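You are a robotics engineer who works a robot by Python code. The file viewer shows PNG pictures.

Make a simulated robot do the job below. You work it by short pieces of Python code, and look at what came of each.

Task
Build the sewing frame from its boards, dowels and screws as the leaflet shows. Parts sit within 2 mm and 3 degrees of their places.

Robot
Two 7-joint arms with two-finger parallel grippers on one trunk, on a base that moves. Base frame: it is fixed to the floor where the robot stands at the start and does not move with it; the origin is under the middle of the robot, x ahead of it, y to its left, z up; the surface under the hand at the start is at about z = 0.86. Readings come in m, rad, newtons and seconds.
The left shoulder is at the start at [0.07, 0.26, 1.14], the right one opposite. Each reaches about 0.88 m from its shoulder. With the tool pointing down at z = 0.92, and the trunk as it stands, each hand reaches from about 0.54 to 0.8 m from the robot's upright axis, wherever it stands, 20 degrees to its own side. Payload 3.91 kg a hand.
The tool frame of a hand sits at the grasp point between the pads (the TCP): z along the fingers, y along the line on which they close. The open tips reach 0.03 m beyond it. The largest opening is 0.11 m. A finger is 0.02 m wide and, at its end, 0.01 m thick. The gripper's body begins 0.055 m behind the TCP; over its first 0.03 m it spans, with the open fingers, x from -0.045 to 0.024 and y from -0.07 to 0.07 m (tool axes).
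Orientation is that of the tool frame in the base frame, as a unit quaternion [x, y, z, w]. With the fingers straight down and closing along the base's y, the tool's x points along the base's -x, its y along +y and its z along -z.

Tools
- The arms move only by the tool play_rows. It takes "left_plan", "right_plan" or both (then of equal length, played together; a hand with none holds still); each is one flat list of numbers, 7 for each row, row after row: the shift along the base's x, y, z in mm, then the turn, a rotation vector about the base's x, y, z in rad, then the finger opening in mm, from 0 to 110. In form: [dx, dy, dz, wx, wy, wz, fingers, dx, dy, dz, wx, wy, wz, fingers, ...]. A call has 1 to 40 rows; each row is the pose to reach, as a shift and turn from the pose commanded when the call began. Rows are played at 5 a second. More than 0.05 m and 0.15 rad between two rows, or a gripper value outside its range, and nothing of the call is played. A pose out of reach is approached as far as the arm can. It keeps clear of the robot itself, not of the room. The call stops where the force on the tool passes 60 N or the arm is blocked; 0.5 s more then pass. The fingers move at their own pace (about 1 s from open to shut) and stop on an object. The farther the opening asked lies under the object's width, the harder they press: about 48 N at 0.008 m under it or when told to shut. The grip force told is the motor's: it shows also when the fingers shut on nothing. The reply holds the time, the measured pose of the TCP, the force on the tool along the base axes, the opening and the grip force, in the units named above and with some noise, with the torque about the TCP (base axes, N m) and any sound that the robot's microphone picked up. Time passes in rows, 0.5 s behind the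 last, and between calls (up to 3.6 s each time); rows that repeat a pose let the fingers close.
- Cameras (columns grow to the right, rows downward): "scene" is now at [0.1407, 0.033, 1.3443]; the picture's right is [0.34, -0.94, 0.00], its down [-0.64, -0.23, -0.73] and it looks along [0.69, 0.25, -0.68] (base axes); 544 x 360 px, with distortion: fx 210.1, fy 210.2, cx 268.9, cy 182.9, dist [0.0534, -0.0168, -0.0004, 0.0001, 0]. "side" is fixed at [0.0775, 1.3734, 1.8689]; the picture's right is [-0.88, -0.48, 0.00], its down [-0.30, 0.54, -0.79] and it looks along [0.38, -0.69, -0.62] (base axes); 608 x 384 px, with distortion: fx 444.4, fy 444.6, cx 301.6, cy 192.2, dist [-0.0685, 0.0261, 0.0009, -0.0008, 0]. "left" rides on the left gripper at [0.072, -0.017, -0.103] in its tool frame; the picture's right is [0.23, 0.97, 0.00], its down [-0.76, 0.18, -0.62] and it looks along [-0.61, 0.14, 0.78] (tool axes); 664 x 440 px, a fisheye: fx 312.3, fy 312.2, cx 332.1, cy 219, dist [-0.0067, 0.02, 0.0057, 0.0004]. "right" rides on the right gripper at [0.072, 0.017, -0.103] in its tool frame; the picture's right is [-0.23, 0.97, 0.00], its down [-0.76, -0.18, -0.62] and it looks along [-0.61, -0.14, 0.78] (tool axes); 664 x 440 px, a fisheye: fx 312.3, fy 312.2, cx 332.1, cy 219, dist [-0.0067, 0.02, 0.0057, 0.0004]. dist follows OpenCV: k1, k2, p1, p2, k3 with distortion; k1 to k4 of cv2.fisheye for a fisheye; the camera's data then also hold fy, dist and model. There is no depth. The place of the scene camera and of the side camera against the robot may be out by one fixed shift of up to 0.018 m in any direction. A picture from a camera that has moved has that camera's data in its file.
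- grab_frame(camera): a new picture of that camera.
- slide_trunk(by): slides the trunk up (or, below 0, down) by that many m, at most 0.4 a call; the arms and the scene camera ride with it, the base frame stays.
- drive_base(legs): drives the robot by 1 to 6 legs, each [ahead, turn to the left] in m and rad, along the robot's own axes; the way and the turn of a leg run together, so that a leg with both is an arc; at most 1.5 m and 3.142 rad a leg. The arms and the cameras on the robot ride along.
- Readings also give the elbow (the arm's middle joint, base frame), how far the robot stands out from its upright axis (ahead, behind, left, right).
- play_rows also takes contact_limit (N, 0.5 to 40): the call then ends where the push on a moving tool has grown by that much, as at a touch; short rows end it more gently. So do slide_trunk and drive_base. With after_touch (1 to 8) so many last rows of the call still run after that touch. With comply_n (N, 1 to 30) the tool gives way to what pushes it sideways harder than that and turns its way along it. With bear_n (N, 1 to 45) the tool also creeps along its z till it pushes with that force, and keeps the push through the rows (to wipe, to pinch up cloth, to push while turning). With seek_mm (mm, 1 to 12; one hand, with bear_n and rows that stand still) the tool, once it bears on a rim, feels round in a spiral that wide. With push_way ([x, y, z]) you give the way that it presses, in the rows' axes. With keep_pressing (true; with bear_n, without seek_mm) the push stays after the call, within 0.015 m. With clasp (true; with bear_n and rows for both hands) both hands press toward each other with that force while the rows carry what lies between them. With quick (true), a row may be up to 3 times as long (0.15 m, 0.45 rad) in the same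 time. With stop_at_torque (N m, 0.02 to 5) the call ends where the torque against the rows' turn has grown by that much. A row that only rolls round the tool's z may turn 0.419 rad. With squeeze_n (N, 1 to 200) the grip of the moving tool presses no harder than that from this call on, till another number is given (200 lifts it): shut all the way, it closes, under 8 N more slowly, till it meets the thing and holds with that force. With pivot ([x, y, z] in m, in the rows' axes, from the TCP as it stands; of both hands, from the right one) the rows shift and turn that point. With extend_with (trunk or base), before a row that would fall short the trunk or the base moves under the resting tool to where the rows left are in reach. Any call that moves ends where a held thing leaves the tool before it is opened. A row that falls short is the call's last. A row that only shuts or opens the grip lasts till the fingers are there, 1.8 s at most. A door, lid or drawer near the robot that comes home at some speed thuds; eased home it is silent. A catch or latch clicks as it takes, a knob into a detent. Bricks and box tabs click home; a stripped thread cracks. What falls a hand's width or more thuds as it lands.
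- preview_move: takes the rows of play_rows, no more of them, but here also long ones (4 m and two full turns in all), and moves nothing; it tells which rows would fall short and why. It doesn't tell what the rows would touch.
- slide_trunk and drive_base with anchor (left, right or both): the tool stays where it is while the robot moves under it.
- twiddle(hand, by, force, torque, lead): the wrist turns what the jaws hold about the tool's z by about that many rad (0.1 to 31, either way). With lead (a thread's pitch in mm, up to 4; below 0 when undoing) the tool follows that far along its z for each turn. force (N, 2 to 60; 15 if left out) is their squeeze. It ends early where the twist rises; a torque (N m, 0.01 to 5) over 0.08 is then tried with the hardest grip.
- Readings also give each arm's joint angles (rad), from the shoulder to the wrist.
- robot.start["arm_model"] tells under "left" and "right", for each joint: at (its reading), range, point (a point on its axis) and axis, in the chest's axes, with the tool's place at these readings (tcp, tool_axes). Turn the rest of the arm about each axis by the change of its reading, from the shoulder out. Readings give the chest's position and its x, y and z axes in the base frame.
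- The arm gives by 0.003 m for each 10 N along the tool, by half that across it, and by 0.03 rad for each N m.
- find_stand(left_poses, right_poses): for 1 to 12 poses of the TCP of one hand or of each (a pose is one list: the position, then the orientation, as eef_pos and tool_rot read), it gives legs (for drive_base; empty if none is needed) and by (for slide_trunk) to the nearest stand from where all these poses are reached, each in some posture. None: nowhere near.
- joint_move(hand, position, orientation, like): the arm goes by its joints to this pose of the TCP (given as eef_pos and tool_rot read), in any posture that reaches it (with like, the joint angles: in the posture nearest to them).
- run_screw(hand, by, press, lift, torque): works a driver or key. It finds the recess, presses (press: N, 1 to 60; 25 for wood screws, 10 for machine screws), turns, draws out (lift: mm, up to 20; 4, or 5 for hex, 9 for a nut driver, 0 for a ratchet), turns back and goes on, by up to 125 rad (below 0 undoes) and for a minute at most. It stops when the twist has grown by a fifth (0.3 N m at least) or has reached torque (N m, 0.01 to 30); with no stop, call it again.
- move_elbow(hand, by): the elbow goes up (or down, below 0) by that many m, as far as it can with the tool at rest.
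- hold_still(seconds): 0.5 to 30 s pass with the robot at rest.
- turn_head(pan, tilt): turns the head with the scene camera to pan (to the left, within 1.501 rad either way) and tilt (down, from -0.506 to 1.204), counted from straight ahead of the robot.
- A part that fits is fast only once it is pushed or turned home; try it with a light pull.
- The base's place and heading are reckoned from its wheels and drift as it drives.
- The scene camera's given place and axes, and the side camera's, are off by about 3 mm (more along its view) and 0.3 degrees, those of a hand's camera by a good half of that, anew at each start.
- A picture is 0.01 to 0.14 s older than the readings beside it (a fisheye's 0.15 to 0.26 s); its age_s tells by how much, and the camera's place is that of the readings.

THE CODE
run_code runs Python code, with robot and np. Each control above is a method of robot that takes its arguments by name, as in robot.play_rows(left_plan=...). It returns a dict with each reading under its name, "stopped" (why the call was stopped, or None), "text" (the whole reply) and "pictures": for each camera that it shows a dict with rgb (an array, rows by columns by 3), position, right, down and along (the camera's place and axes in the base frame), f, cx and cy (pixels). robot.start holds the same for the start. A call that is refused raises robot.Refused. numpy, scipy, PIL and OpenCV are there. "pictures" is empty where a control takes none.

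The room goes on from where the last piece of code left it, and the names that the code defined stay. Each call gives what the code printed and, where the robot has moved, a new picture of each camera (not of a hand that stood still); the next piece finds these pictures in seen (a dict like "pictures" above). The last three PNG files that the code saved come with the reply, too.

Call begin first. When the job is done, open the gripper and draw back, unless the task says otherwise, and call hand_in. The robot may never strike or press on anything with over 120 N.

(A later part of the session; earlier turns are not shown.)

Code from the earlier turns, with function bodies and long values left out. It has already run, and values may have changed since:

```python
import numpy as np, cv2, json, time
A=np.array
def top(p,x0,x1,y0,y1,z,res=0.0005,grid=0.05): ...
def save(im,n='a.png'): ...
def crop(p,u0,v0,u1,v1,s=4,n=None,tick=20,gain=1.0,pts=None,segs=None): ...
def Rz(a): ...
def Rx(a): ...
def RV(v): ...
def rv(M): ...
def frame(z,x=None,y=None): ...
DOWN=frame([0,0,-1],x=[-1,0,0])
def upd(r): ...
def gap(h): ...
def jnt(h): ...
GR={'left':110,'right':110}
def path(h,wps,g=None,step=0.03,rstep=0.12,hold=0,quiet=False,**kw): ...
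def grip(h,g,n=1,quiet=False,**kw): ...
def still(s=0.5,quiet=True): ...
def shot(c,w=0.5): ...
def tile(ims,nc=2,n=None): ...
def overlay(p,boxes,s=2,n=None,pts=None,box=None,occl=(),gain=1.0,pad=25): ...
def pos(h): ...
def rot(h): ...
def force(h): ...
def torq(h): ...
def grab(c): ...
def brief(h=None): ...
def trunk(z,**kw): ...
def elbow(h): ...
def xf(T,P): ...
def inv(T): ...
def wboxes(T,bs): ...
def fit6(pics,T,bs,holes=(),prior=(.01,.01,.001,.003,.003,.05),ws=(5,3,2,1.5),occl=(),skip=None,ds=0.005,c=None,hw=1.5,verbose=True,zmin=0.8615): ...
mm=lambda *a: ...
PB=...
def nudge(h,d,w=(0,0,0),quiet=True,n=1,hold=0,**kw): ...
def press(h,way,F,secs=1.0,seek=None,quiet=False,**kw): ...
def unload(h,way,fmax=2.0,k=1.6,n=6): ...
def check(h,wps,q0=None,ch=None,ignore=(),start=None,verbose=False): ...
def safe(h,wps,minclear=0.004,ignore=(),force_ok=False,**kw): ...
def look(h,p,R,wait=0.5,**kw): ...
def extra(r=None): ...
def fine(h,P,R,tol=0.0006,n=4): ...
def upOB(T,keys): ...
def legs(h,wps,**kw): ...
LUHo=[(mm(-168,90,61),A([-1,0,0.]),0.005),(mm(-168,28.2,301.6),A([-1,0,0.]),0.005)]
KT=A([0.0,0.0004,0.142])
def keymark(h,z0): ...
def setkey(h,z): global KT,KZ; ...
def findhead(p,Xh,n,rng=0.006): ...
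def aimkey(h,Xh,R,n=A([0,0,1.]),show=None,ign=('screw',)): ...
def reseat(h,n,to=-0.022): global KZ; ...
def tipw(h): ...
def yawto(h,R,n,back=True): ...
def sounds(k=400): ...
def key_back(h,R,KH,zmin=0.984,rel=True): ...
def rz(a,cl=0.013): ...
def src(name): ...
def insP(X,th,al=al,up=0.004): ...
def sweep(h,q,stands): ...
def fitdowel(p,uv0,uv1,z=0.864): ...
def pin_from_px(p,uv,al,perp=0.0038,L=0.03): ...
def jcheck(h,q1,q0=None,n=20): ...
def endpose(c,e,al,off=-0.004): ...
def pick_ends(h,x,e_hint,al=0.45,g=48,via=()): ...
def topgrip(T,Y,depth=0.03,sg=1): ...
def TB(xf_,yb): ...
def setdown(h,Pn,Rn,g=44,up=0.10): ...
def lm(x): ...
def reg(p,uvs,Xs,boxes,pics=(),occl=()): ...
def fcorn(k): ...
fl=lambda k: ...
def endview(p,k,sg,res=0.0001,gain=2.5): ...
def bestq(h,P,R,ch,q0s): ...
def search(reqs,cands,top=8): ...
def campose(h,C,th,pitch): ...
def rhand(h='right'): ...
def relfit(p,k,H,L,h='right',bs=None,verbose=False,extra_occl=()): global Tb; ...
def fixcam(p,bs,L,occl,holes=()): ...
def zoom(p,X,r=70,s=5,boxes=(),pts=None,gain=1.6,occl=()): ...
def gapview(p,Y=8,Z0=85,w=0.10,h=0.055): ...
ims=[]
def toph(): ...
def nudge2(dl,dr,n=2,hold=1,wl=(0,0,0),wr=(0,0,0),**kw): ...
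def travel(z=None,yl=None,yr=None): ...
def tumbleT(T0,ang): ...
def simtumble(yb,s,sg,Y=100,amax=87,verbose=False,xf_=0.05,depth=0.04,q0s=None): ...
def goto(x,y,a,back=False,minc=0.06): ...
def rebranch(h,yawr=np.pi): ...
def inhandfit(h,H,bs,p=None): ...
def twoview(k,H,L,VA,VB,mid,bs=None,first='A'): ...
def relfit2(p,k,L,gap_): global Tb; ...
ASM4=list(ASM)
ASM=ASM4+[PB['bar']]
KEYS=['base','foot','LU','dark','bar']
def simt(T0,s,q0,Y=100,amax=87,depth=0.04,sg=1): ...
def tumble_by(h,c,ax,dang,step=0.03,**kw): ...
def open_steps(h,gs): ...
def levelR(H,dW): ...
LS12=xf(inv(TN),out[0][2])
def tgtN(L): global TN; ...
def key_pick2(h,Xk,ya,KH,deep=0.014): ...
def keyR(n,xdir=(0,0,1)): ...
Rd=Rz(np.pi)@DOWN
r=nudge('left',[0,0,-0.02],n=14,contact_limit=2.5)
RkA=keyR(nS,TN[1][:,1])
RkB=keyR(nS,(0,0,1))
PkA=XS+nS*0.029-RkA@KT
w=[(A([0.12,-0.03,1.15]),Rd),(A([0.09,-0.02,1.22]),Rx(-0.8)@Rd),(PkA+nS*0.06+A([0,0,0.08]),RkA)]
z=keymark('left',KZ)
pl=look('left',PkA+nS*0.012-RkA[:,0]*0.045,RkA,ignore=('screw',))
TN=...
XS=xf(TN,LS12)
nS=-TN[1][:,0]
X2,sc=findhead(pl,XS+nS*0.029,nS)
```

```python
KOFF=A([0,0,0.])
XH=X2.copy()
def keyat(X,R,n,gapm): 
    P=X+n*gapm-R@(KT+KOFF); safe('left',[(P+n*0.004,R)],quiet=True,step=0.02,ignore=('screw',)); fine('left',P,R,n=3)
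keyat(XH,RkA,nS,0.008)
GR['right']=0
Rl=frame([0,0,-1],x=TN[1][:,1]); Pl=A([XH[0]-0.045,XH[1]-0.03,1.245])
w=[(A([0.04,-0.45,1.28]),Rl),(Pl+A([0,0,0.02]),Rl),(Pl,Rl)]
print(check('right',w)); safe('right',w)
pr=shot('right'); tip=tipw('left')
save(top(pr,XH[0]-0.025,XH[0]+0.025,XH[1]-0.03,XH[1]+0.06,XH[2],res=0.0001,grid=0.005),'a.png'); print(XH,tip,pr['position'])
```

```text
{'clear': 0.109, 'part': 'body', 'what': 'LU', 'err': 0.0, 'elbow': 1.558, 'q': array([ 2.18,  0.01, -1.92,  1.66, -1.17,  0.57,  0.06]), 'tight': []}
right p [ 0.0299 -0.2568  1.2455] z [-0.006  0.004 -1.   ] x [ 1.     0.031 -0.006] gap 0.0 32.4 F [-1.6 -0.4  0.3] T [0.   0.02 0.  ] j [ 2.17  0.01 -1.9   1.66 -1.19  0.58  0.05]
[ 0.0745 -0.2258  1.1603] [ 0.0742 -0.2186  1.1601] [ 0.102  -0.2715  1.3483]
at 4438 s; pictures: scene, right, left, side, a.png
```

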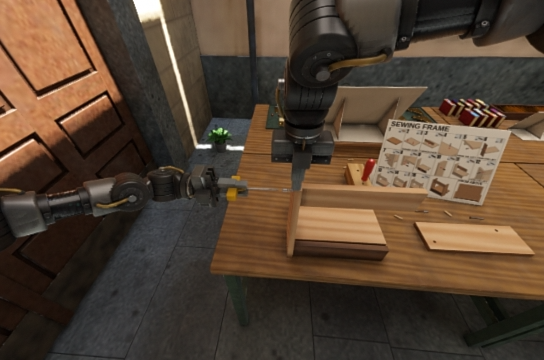

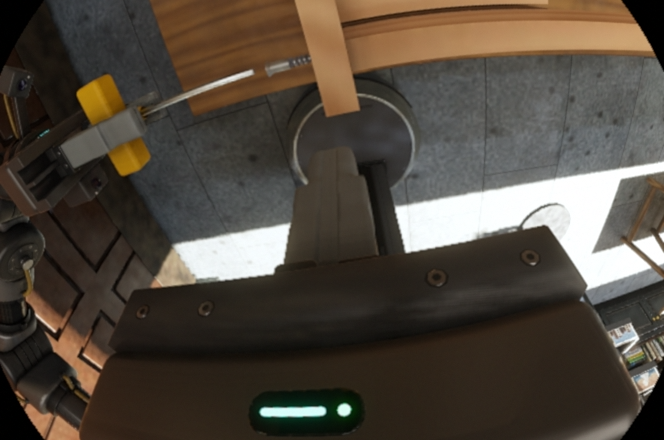

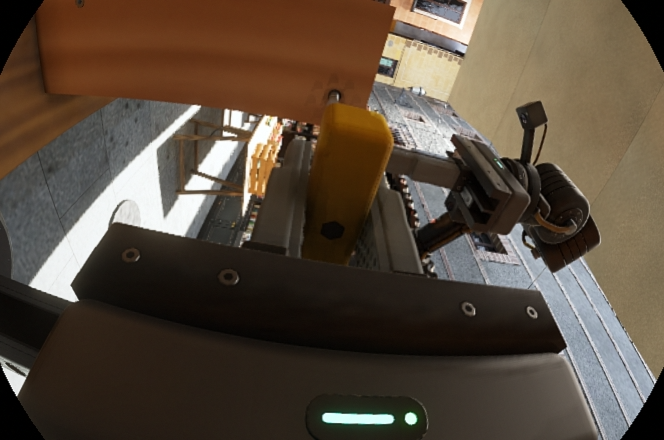

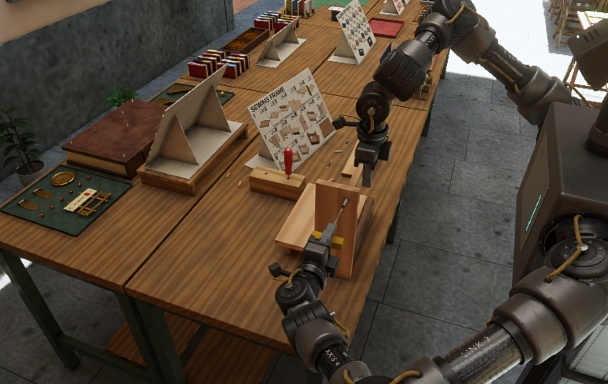

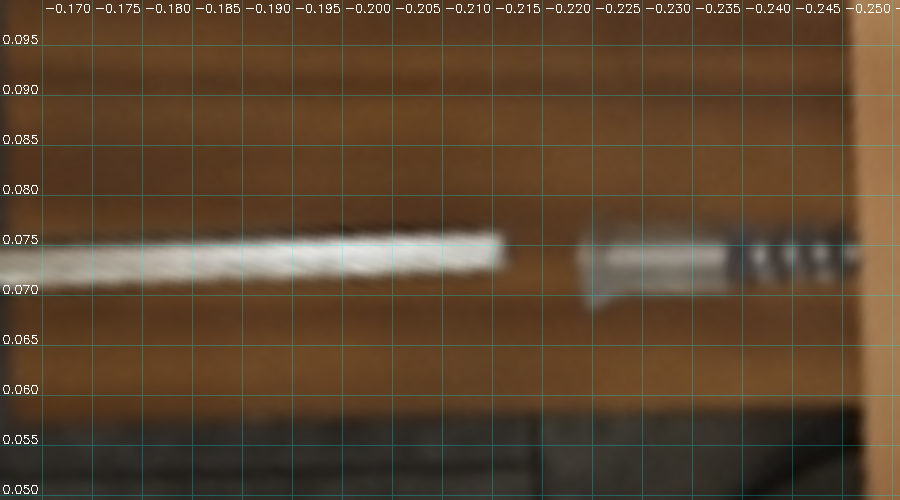

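```python
KOFF=A([0.001,0,0])
nudge('left',nS*0.006); path('left',[(pos('left'),RkB)],rstep=0.1,quiet=True)
z=keymark('left',KZ); setkey('left',z)
Xh,im=aimkey('left',XH,RkB,nS); brief('left'); print(Xh)
pr=shot('right'); tip=tipw('left')
tile([top(pr,XH[0]-0.025,XH[0]+0.025,XH[1]-0.03,XH[1]+0.06,XH[2],res=0.0001,grid=0.005),im],2,'a.png'); print(tip)
```

```text
mark [331.9 230.2] -> z -17.9 y 0.1 gap 0.0207
  head [0.4 0.  0.4] score 1.98
left p [ 0.0731 -0.1076  1.1602] z [ 0.028 -1.    -0.003] x [-0.001 -0.003  1.   ] gap 0.0207 43.3 F [-0.6 -0.6  0.1] T [0.03 0.04 0.06] j [ 1.32  0.89 -1.84  1.74  0.23  0.7  -1.87]
[ 0.0749 -0.2257  1.1607]
[ 0.0753 -0.2201  1.1608]
at 4448 s; pictures: scene, left, side, a.png
```

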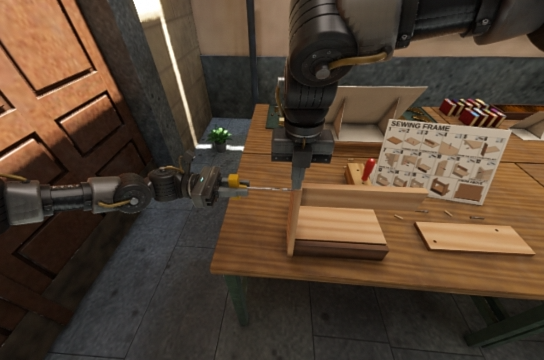

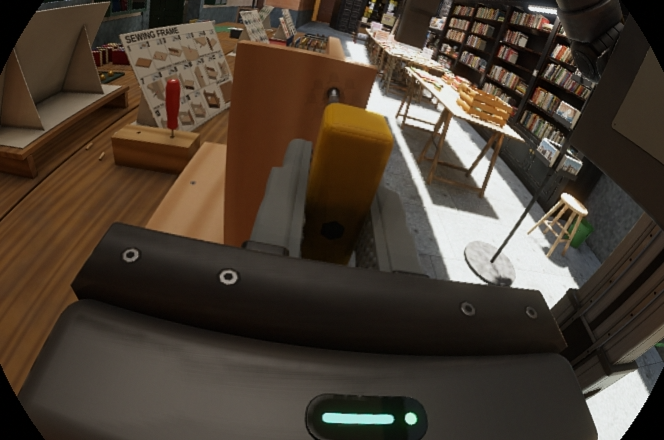

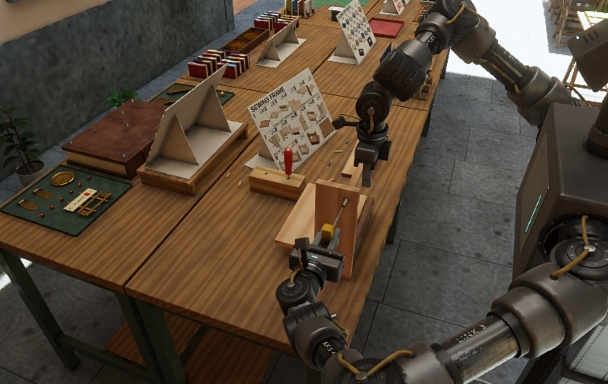

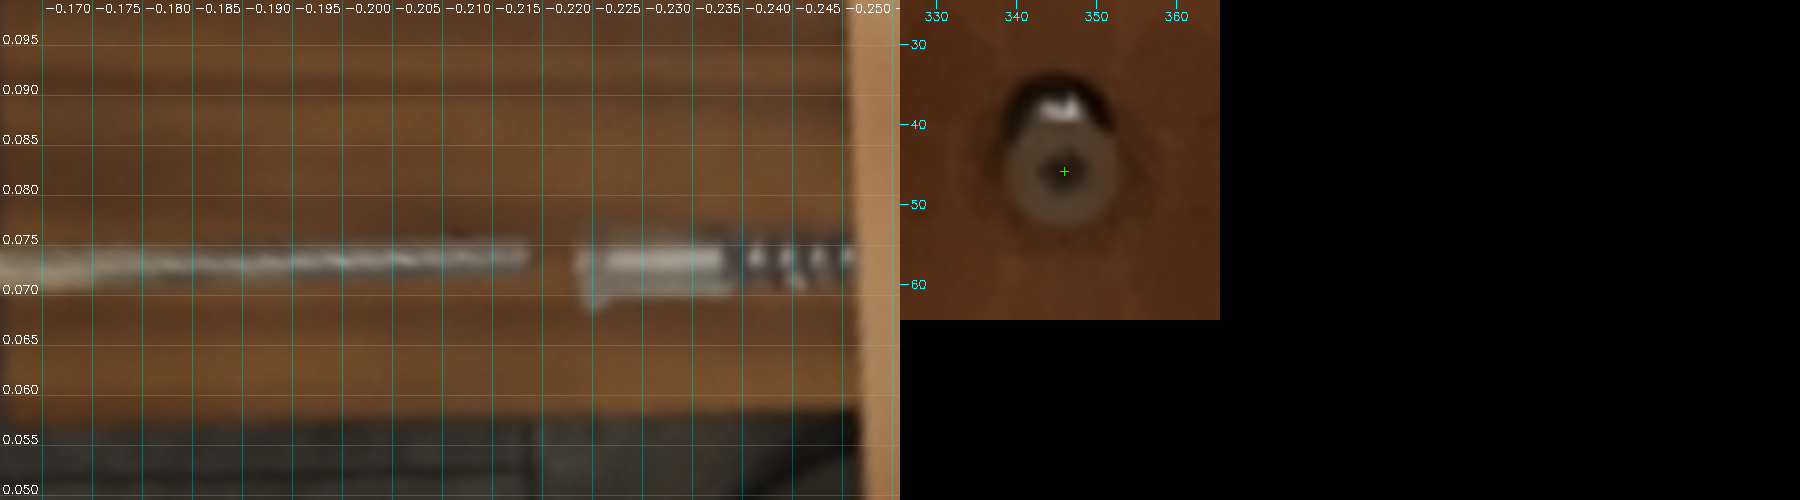

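```python
XH=Xh.copy()
nudge('left',nS*0.02,n=2)
upOB(TN,KEYS)
Rh=frame([0,0,-1],x=TN[1][:,0]); Ph=xf(TN,mm(-135,28.8,275))
GR['right']=44
w=[(A([0.05,-0.3,1.28]),Rz(-0.8)@Rl),(Ph+A([0,0,0.12]),Rh)]
print(check('right',w)); legs('right',w); brief('right')
pr=shot('right')
T1=fit6([pr],TN,ASM,[],c=xf(TN,mm(-150,28.8,320)),prior=(.004,.004,.001,.003,.003,.02))
save(overlay(pr,wboxes(T1,ASM),2,box=(100,0,560,300)),'a.png')
```

```text
{'clear': 0.117, 'part': 'body', 'what': 'LU', 'err': 0.0, 'elbow': 1.527, 'q': array([ 2.08,  0.06, -1.82,  1.46, -1.42,  0.53,  1.35]), 'tight': [(5, 0.05)]}
right p [ 0.0756 -0.2874  1.2552] z [-0.002 -0.004 -1.   ] x [ 0.033 -0.999  0.004] gap 0.0445 0.1 F [-0.2  0.3 -0.2] T [-0.02 -0.01  0.01] j [ 2.17  0.03 -1.98  1.5  -1.23  0.63  1.42]
fit n [269] med 0.14 in 0.89 d [-0.4  0.2  0.7] [ 0.   -0.19  0.15]
at 4454 s; pictures: scene, right, left, side, a.png
```

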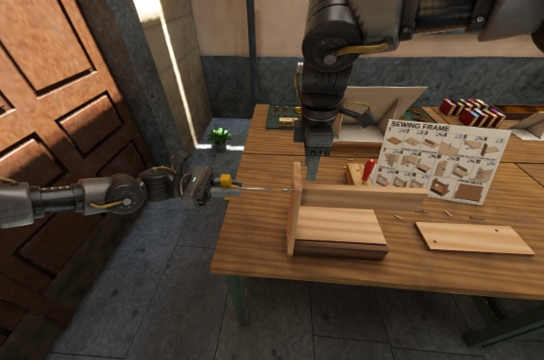

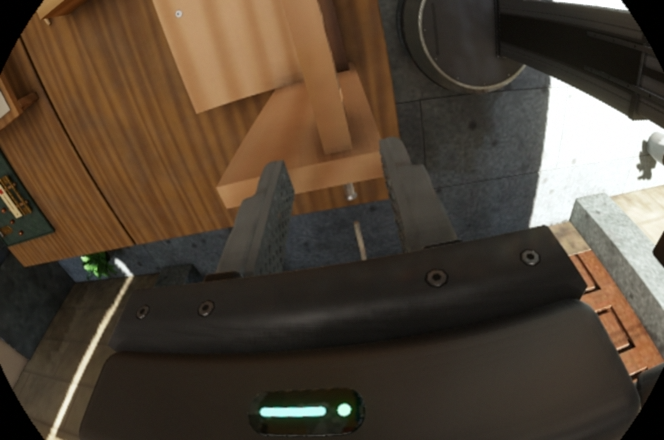

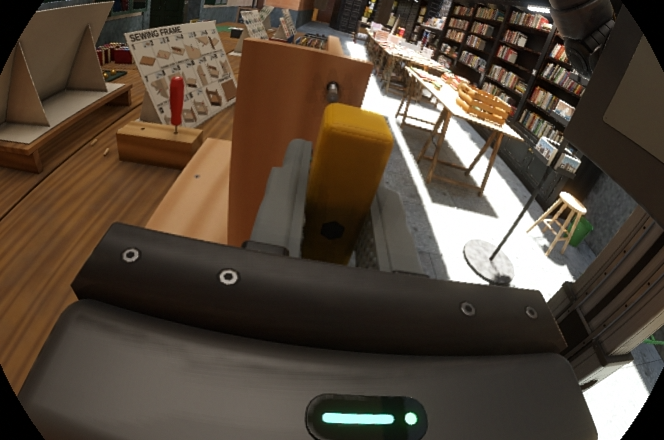

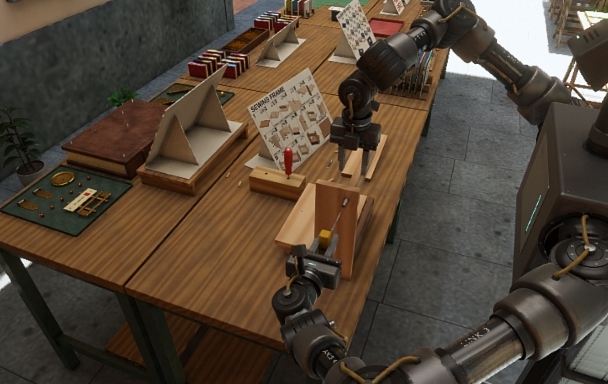

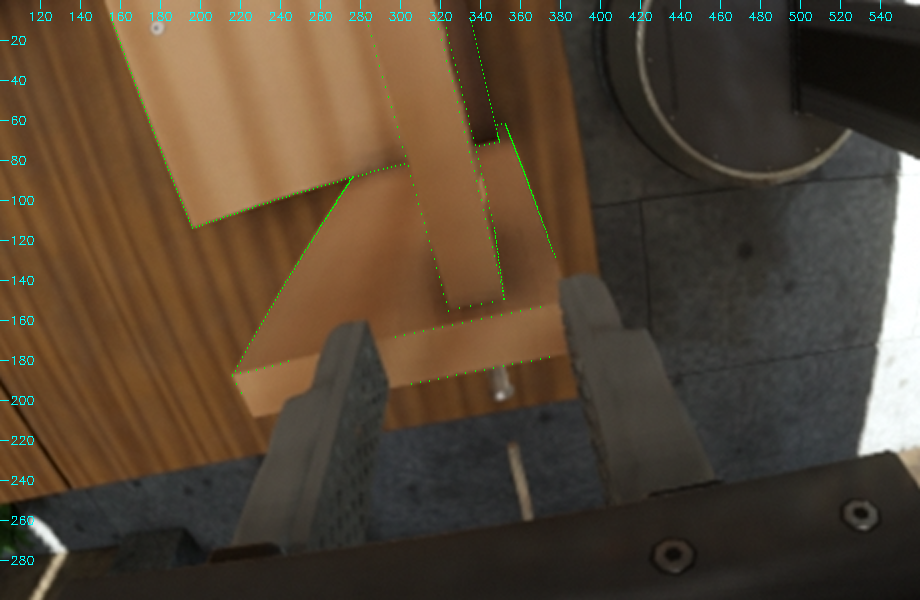

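```python
Rh=frame([0,0,-1],x=T1[1][:,0]); Ph=xf(T1,mm(-135,28.8,275))
fine('right',Ph+A([0,0,0.10]),Rh)
r=safe('right',[(Ph+A([0,0,0.012]),Rh)],ignore=('LU','bar','screw'),contact_limit=3,step=0.01); print(r['stopped'],np.round(xf(inv(T1),pos('right'))*1000,1))
if not r['stopped']:
    fine('right',Ph+A([0,0,0.012]),Rh)
    r=nudge('right',[0,0,-0.018],n=18,contact_limit=3); still(0.5); print(r['stopped'],np.round(xf(inv(T1),pos('right'))*1000,1)); brief('right')
ps=grab('scene'); sd=grab('side'); tile([crop(ps,250,130,350,230,7,gain=1.4),crop(sd,300,140,400,240,7,gain=1.4)],2,'a.png')
```

```text
right p [ 0.0762 -0.2877  1.1471] z [-0.004  0.002 -1.   ] x [ 0.033 -0.999 -0.002] gap 0.0445 0.0 F [-0.5  0.3 -0.2] T [-0.   -0.01 -0.01] j [ 1.97  0.04 -2.02  1.57 -1.13  0.4   1.49]
None [-134.8   29.2  286.9]
stopped in row 15 (right hand): the force on the tool changed by as much as was asked; the commanded pose now lies on the row's line, as far along as the tool got [-134.2   29.   274.1]
right p [ 0.076  -0.2883  1.1343] z [ 0.003  0.006 -1.   ] x [ 0.03  -1.    -0.005] gap 0.0445 0.0 F [ 0.2 -0.4  0.8] T [-0.   -0.01 -0.03] j [ 1.96  0.04 -2.04  1.58 -1.11  0.38  1.51]
at 4464 s; pictures: scene, right, side, a.png
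```

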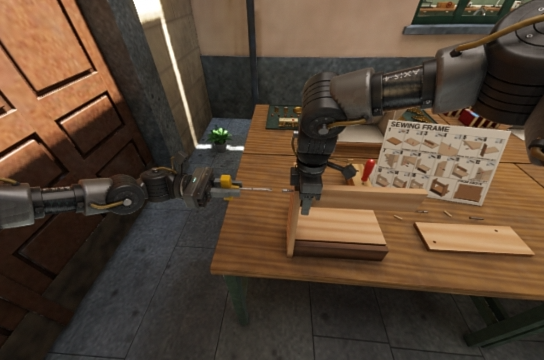

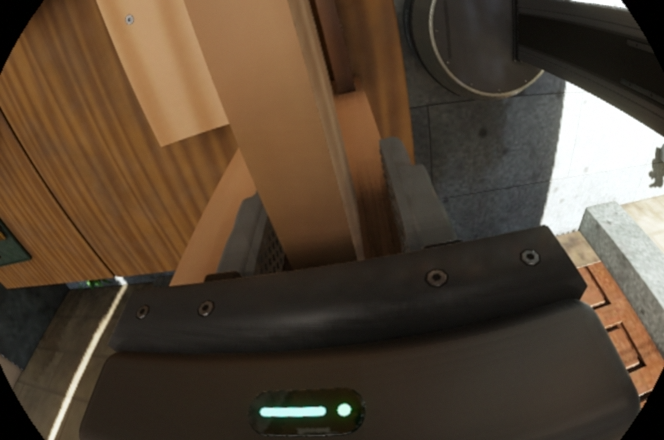

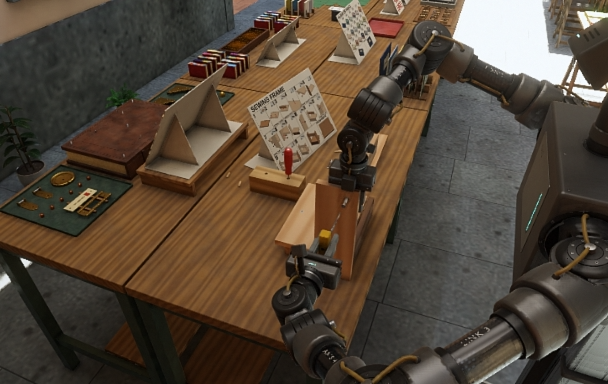

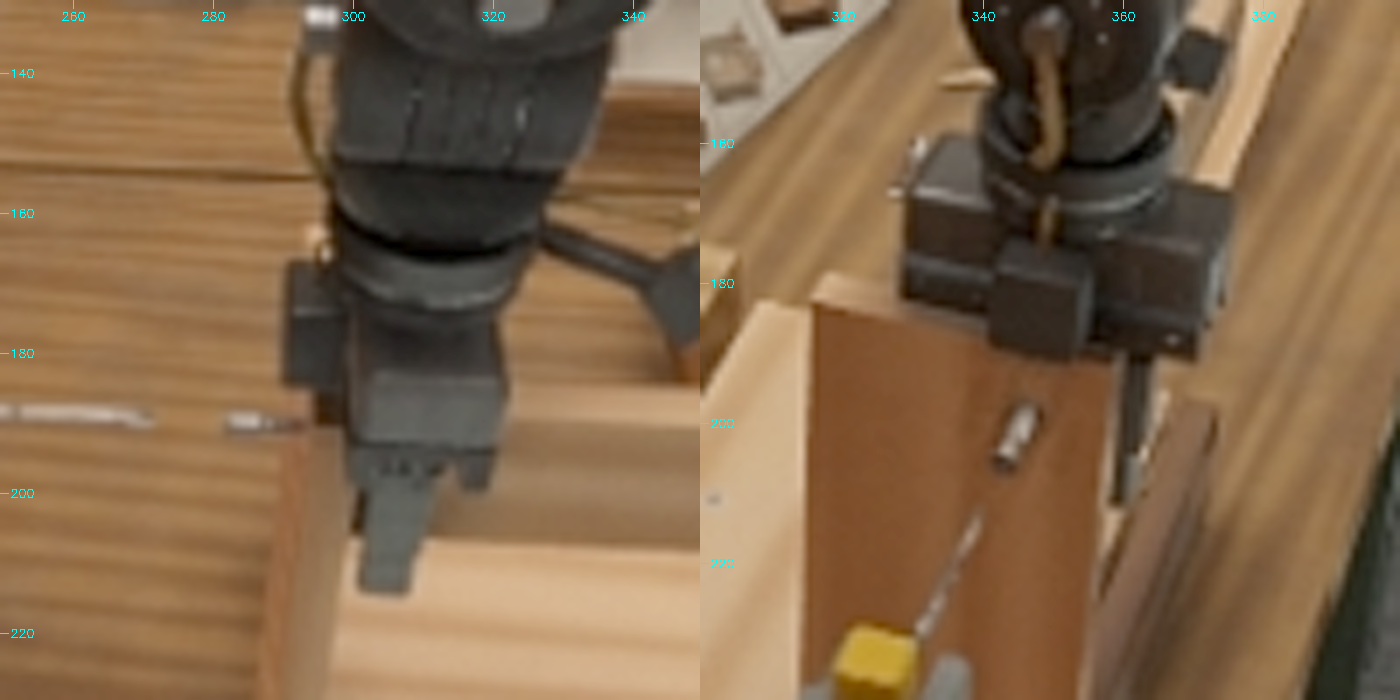

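```python
nudge('right',[0,0,-0.003],n=3); still(0.5); brief('right')
grip('right',24,1,quiet=True); grip('right',0,3,squeeze_n=200); still(0.5); brief('right')
f=force('right'); fl=f*A([1,1,0])
if np.linalg.norm(fl)>2: nudge('right',fl*0.00015,n=2); still(0.5); brief('right')
press('right',[0,0,-1],25,secs=2.4,keep_pressing=True); still(0.5); brief('right')
```

```text
right p [ 0.0762 -0.288   1.1342] z [ 0.003  0.008 -1.   ] x [ 0.033 -0.999 -0.008] gap 0.0445 0.0 F [-0.1 -0.6  4.6] T [ 0.11  0.02 -0.08] j [ 1.96  0.04 -2.04  1.58 -1.11  0.38  1.5 ]
right p [ 0.076  -0.2889  1.1343] z [ 0.004  0.007 -1.   ] x [ 0.03  -1.    -0.007] gap 0.0179 47.9 F [ 1.3 -0.5  6.4] T [0.04 0.05 0.01] j [ 1.96  0.04 -2.04  1.58 -1.11  0.38  1.5 ]
right p [ 0.0759 -0.2888  1.1343] z [ 0.004  0.007 -1.   ] x [ 0.03  -1.    -0.007] gap 0.0179 48.3 F [ 1.6 -0.9  7.2] T [ 0.01 -0.04  0.02] j [ 1.96  0.04 -2.04  1.58 -1.11  0.38  1.5 ]
press moved [-0.3  0.1 -0.3] F [ 3.8 -1.9 23. ] T [0.37 0.57 0.17] None
  >> right_still pressing with: 25
right p [ 0.0756 -0.2887  1.1341] z [ 0.006  0.008 -1.   ] x [ 0.033 -0.999 -0.008] gap 0.0179 48.1 F [ 3.3 -1.8 24. ] T [0.26 0.18 0.09] j [ 1.95  0.04 -2.04  1.57 -1.11  0.38  1.5 ]
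at 4471 s; pictures: scene, right, left, side
```

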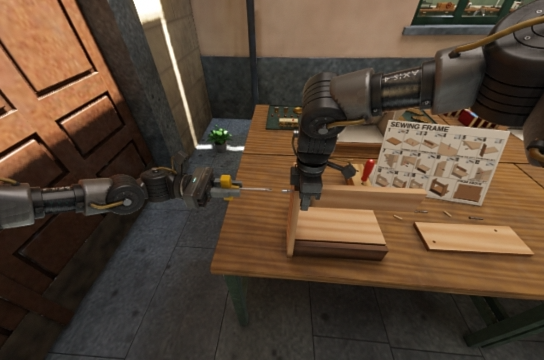

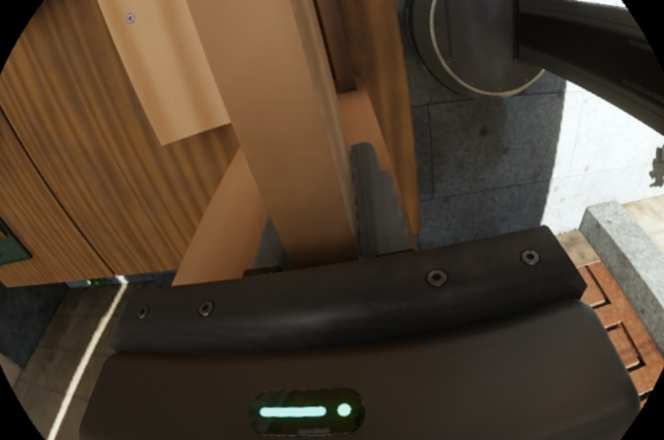

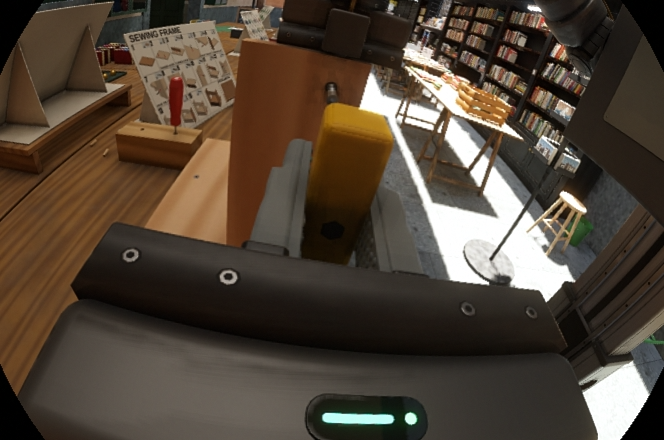

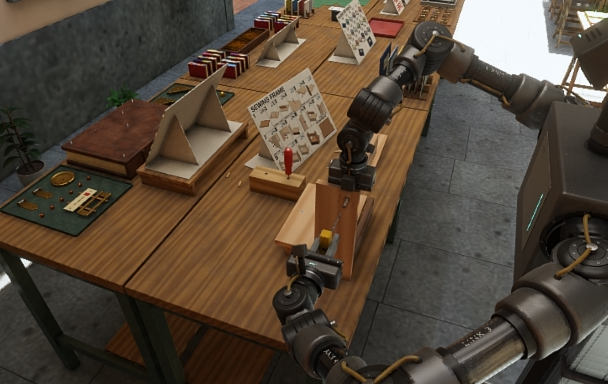

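```python
h='left'; hz=0.029
Xh,im=aimkey('left',XH,RkB,nS); X12=Xh-nS*hz
r=upd(robot.run_screw(hand='left',by=10,press=15,lift=5,torque=2.0)); t=float(r.get('turned',0)); hz-=t*0.000477; extra()
print('turned %.1f head now %.1f'%(t,hz*1000),'tip',np.round((tipw('left')-X12)*1000,1),r['stopped']); brief()
save(im,'a.png')
```

```text
head [-2.2 -0.1 -1. ] score 1.74
  >> right_still pressing with: 25 | turned: 9.983
turned 10.0 head now 24.2 tip [ 5.8 24.6 12. ] None
left p [ 0.0745 -0.1178  1.1712] z [ 0.037 -0.999  0.01 ] x [ 0.482  0.009 -0.876] gap 0.0207 43.3 F [-0.7 -0.3 -1.3] T [ 0.01 -0.01 -0.02] j [ 0.88  0.82 -1.01  1.74 -0.44  0.66  0.52]
right p [ 0.0751 -0.2884  1.1347] z [ 0.003  0.014 -1.   ] x [ 0.033 -0.999 -0.014] gap 0.0179 48.1 F [ 3.1 -2.8 23.6] T [0.3  0.17 0.06] j [ 1.95  0.05 -2.04  1.58 -1.1   0.38  1.5 ]
at 4532 s; pictures: scene, left, side, a.png
```

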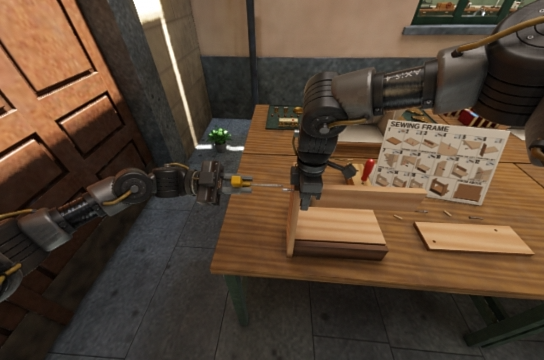

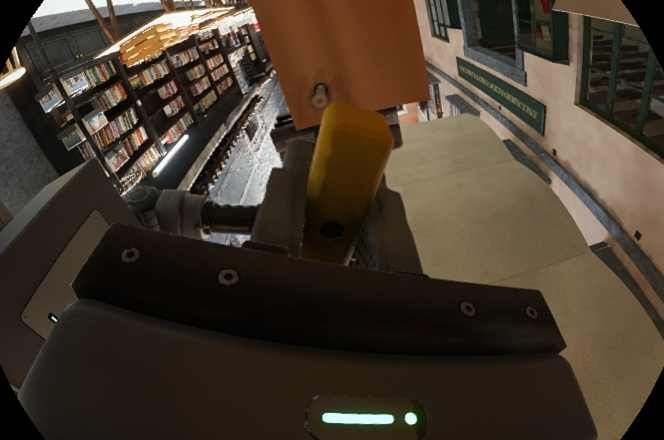

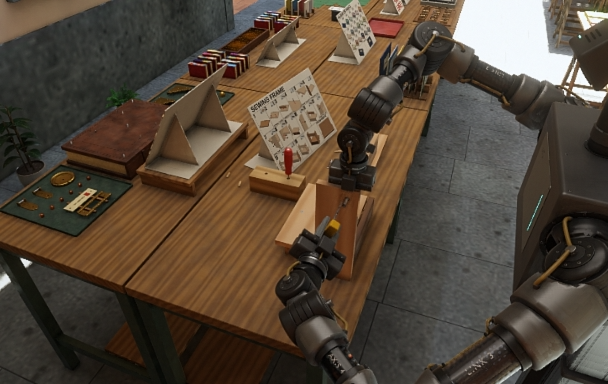

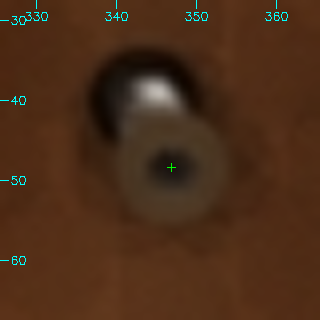

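```python
print(r['text'][-900:])
nudge('left',nS*0.02,n=3)
yawto('left',RkB,nS); brief('left')
z=keymark('left',KZ); setkey('left',z)
P0=XH+nS*0.02-RkB@KT
pics=[look('left',P0+d,RkB,ignore=('screw',)) for d in (A([0,0,-0.045]),A([0.06,0,-0.02]),A([-0.06,0,-0.02]))]
ims=[]
def handocc(p): return [(p['tp']+p['tR']@A([0,0,KZ+0.012]),p['tR'],A([0.04,0.013,0.014]))]
for p in pics:
    T1=fit6([p],TN,[PB['LU']],LUHo[:1],c=XS,prior=(.004,.004,.001,.003,.003,.02),occl=handocc(p))
    Xo=xf(T1,LS12); ims.append(zoom(p,Xo+nS*0.012,r=30,s=8,pts=[Xo,Xo+nS*0.029]))
tile(ims,3,'a.png')
```

```text
.631]
left_force: [-0.7, -0.4, -1.3]
left_wrist_torque: [0.01, -0.01, -0.02]
left_finger_gap: 0.0207
left_grasp_force: 43.3
left_joint angles: [0.883, 0.824, -1.014, 1.735, -0.445, 0.656, 0.515]
left_elbow: [0.025, 1.031, 1.187]
right_eef_pos: [0.3024, 0.4919, 1.1347]
right_tool_rot: [0.745, -0.667, -0.004, -0.006]
right_force: [3.3, -2.6, 23.6]
right_still pressing with: 25
right_wrist_torque: [0.29, 0.19, 0.06]
right_finger_gap: 0.0179
right_grasp_force: 48.1
right_joint angles: [1.951, 0.047, -2.037, 1.576, -1.105, 0.377, 1.496]
right_elbow: [0.2136, 0.2771, 1.4756]
trunk travel left (down, up): [-0.86, 0.08]
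robot x, y, heading: [-0.2257, 0.4908, 0.077]
stands out: [0.588, 0.284, 0.602, 0.331]
chest position: [-0.2302, 0.4936, 1.3501]
chest axes: [[0.9972, 0.0743, 0.0016], [-0.0743, 0.9972, 0.0001], [-0.0016, -0.0002, 1.0]]
head pan, tilt: [0.099, 0.752]
stops so far: 1
turned: 9.983
left p [ 0.0756 -0.0965  1.1703] z [ 0.037 -0.999  0.009] x [-0.696 -0.019  0.718] gap 0.0207 44.0 F [ 0.5 -0.4 -1. ] T [ 0.02 -0.02 -0.01] j [ 0.62  0.43 -0.08  1.58 -1.45  0.41  3.02]
mark [332. 230.] -> z -17.7 y 0.2 gap 0.0207
Traceback (most recent call last):
  File "code378", line 6, in <module>
    pics=[look('left',P0+d,RkB,ignore=('screw',)) for d in (A([0,0,-0.045]),A([0.06,0,-0.02]),A([-0.06,0,-0.02]))]
          ~~~~^^^^^^^^^^^^^^^^^^^^^^^^^^^^^^^^^^^
Exception: left hand would fall short: row 1 (row 1: joint 5, 7 at its end (1 is at the shoulder); short by 0.055 m and 0.768 rad; another posture of the arm reaches the last pose; with extend_with the robot looks for a place from which the rows are in reach)
at 4539 s; pictures: scene, left, side
```

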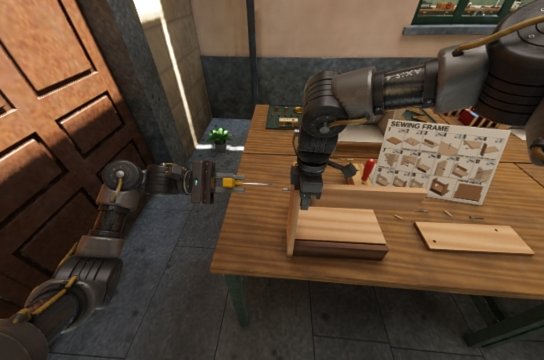

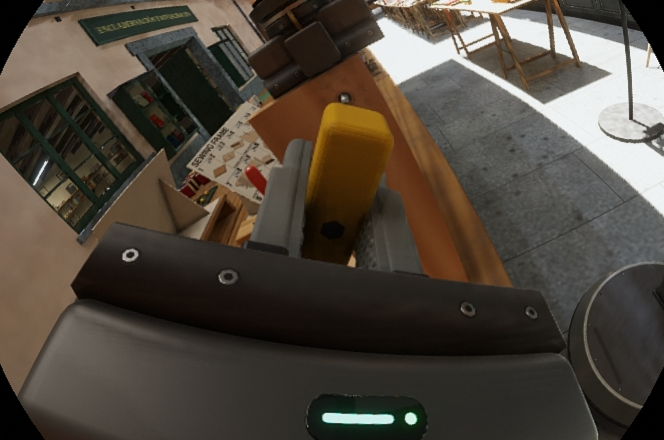

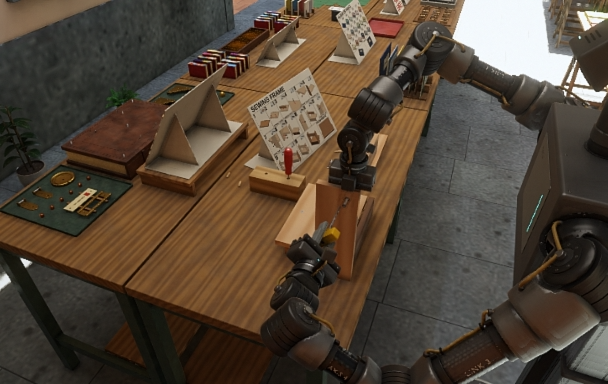

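```python
def rollto(h,R,j7t):
    """roll about the tool's z to R, the way that brings joint 7 near j7t"""
    R0=rot(h); ax=R0[:,2]; a=np.arctan2(np.cross(R0[:,0],R[:,0])@ax,R0[:,0]@R[:,0]); sg=1 if h=='right' else -1
    a=min((a-2*np.pi,a,a+2*np.pi),key=lambda b:abs(jnt(h)[6]+sg*b-j7t))
    k=max(1,int(np.ceil(abs(a)/1.2))); path(h,[(pos(h),RV(ax*a*i/k)@R0) for i in range(1,k+1)],rstep=0.14,quiet=True)
print(elbow('left'))
nudge('left',nS*0.02,n=2)
RkD=keyR(nS,(0,0,-1))
rollto('left',RkD,1.2); brief('left'); print(elbow('left'))
r=upd(robot.move_elbow(hand='left',by=float(1.28-elbow('left')[2]))); brief('left'); print(elbow('left'),r['stopped']); extra(); brief('right')
```

```text
[-0.1583  0.1644  1.0883]
left p [ 0.0751 -0.0772  1.1703] z [ 0.031 -1.     0.008] x [ 0.002 -0.008 -1.   ] gap 0.0207 43.7 F [ 0.2  0.3 -0.7] T [ 0.01 -0.    0.02] j [ 0.69  0.73 -0.54  1.66 -0.93  0.67  0.81]
[-0.1762  0.2545  1.1415]
left p [ 0.0747 -0.0768  1.1706] z [ 0.034 -0.999  0.009] x [-0.001 -0.009 -1.   ] gap 0.0207 43.6 F [0.7 0.2 0.3] T [ 0.01 -0.01  0.  ] j [ 1.29  0.95 -1.77  1.71  0.19  0.77  1.27]
[-0.1458  0.301   1.2817] None
  >> right_still pressing with: 25
right p [ 0.075  -0.2882  1.1347] z [ 0.003  0.014 -1.   ] x [ 0.033 -0.999 -0.014] gap 0.0179 48.4 F [ 0.9 -1.2 26.9] T [0.22 0.13 0.02] j [ 1.95  0.04 -2.04  1.57 -1.1   0.37  1.5 ]
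at 4545 s; pictures: scene, left, side
```

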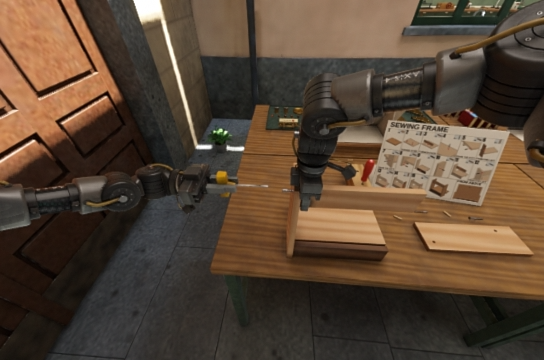

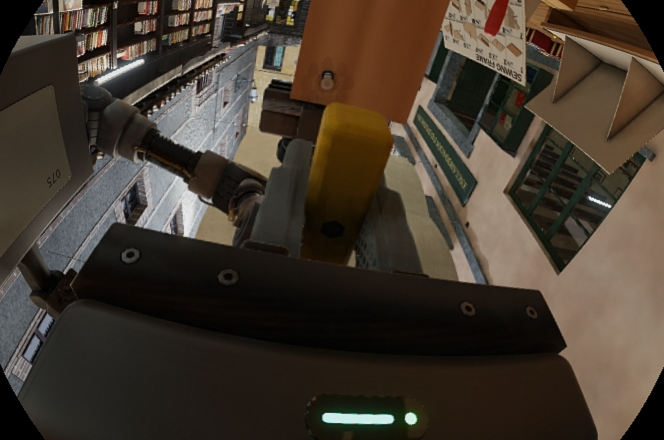

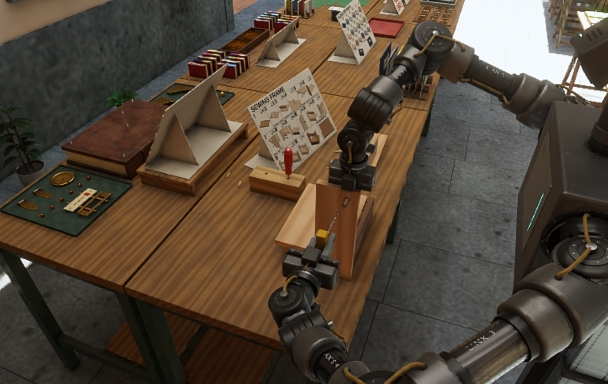

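```python
P0=XH+nS*0.02-RkD@KT
pics=[look('left',P0+d,RkD,ignore=('screw',)) for d in (A([0,0,0.045]),A([0.07,0,0.03]),A([-0.06,0,0.03]))]
ims=[]; TT=[]
def handocc(p): return [(p['tp']+p['tR']@A([0,0,KZ+0.012]),p['tR'],A([0.04,0.013,0.014]))]
for p in pics:
    T1=fit6([p],TN,[PB['LU']],LUHo[:1],c=XS,prior=(.004,.004,.001,.003,.003,.02),occl=handocc(p)); TT.append(T1)
    Xo=xf(T1,LS12); ims.append(zoom(p,Xo+nS*0.012,r=30,s=8,pts=[Xo,Xo+nS*0.029]))
tile(ims,3,'a.png')
```

```text
fit n [52] med 0.06 in 0.94 d [-2.2  1.   0.2] [ 0.   -0.03  0.15]
fit n [51] med 0.09 in 0.92 d [-1.4 -0.2  0.1] [ 0.   -0.01  0.12]
fit n [73] med 0.11 in 0.96 d [-2.1  3.7 -0.6] [-0.01  0.03  0.73]
at 4551 s; pictures: scene, left, side, a.png
```

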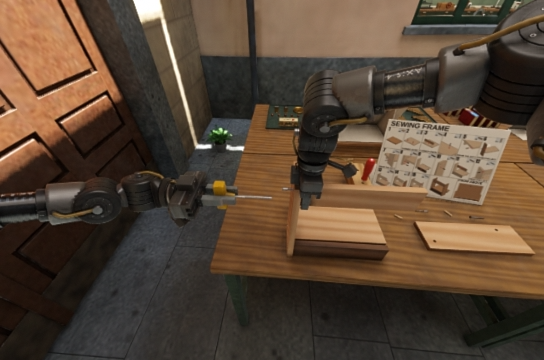

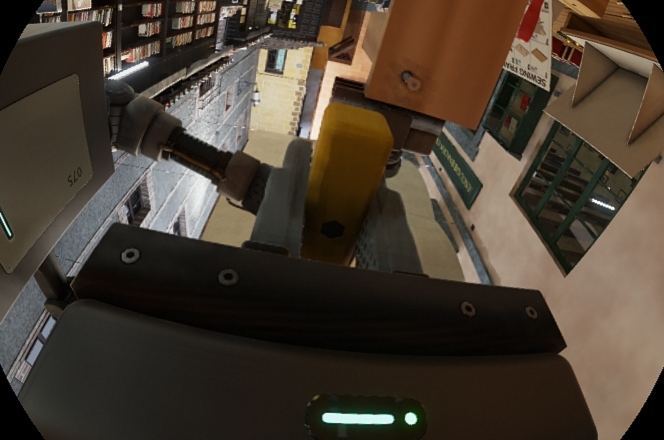

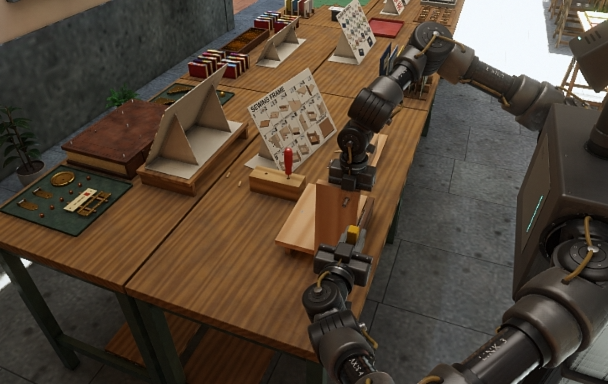

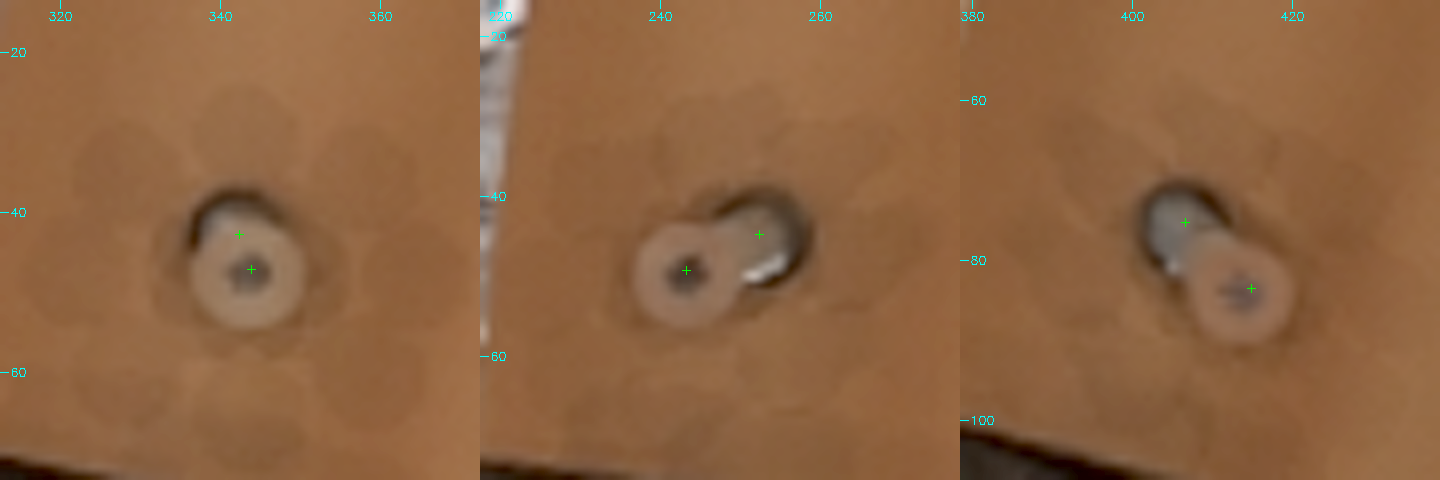

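```python
def strokeL(h,n,ang,F=14,tmax=1.45,seg=0.7,jmax=2.7):
    sg=1 if h=='right' else -1
    still(0.5); f=force(h)@n; nudge(h,-n*np.clip((F-f)*0.0003,-0.003,0.004),n=2); tot=0; out=[]; tw=0.5
    while tot<ang-1e-3 and sg*jnt(h)[6]<jmax-0.1:
        st=min(seg if tw<0.95 else (0.25 if tw<1.15 else 0.08),ang-tot,max(0.1,jmax-sg*jnt(h)[6])); still(0.5); f=force(h); fl=f-n*(f@n); ax=rot(h)[:,2]; R0=rot(h)
        d=-n*(st*0.000477+np.clip((F-f@n)*0.0002,-0.001,0.001))+np.clip(fl*0.00025,-0.001,0.001)+(R0@KOFF-RV(ax*st)@R0@KOFF)
        kw={'stop_at_torque':max(0.3,tmax-tw+0.2)} if st>0.2 and tot>0 else {}
        r=nudge(h,d,ax*st,n=max(1,int(np.ceil(st/0.07))),**kw); tot+=rv(rot(h)@R0.T)@ax if r['stopped'] else st
        still(0.5); tw=-torq(h)@ax; still(0.5); tw=(tw-torq(h)@ax)/2; out.append((round(float(tot),2),round(float(tw),2),round(float(force(h)@n))))
        if tw>tmax or gap(h)>0.0235: break
        if tw<0.12 and tot>1.3: print('  no twist'); break
    print('  stroke',out); return tot,tw
def onestrokeL(h,X,hz,R,j7,n,ang,tmax=1.45,tries=4,press=18,by=1.2):
    for k in range(tries):
        if np.linalg.norm(rv(rot(h)@R.T))>0.3:
            nudge(h,n*max(0.002,hz+0.012-(tipw(h)-X)@n),n=3); rollto(h,R,j7)
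        Xh,im=aimkey(h,X+n*hz,R,n); X=Xh-n*hz
        r=upd(robot.run_screw(hand=h,by=by,press=press,lift=5,torque=0.2)); t=float(r.get('turned',0)); e=tipw(h)-X; d=e@n
        print('  find: turned %.2f'%t,r['stopped'],'tip %.1f lat %.1f head %.1f'%(d*1000,np.linalg.norm(e-n*d)*1000,hz*1000),np.round(force(h),1),'j7 %.2f'%jnt(h)[6])
        if r['stopped'] and 'recess' not in r['stopped']: break
        if force(h)@n>3: unload(h,-n)
    else: raise Exception('no socket')
    tot,tw=strokeL(h,n,ang,tmax=tmax); hz-=tot*0.000477; return X,hz,tw
RkS=RV(nS*0.9)@RkD
X12=xf(TT[0],LS12); hz=0.027
safe('left',[(X12+nS*0.045-RkD@KT,RkD)],quiet=True,ignore=('screw',))
X12,hz,tw=onestrokeL('left',X12,hz,RkS,2.2,nS,5); brief(); print(hz,elbow('left'))
```

```text
head [0.6 0.  1. ] score 1.97
  find: turned 1.15 None tip 23.0 lat 2.3 head 27.0 [ 0.7  0.  -0.8] j7 -0.59
  head [-0.8 -0.  -1. ] score 1.97
  find: turned 1.19 None tip 22.0 lat 1.0 head 27.0 [ 2.7  0.9 -1.7] j7 -0.59
  head [0.2 0.  0. ] score 1.85
  find: turned 1.17 None tip 22.6 lat 1.7 head 27.0 [ 1.9  0.3 -1. ] j7 -0.70
  head [-1.4 -0.   1.2] score 1.97
  find: turned 0.05 the twist has grown tip 21.5 lat 2.1 head 27.0 [-0.9  5.3 -1. ] j7 0.26
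  stroke [(0.7, 0.21, 11), (1.4, 0.25, 11), (2.1, 0.22, 14), (2.8, 0.26, 11), (3.12, 0.24, 13)]
left p [ 0.0706 -0.1212  1.1576] z [ 0.028 -0.999  0.027] x [-0.583  0.005  0.812] gap 0.0207 43.4 F [ 0.  13.2  0.2] T [-0.14  0.23  0.02] j [ 1.    0.85 -1.3   1.73 -0.18  0.68 -2.68]
right p [ 0.0745 -0.289   1.1357] z [ 0.006  0.02  -1.   ] x [ 0.034 -0.999 -0.019] gap 0.0179 48.7 F [ 0.6 -8.6 24.6] T [ 0.67 -0.22  0.25] j [ 1.95  0.06 -2.04  1.58 -1.1   0.37  1.5 ]
0.025512237 [-0.1534  0.2784  1.2092]
at 4833 s; pictures: scene, left, side
```

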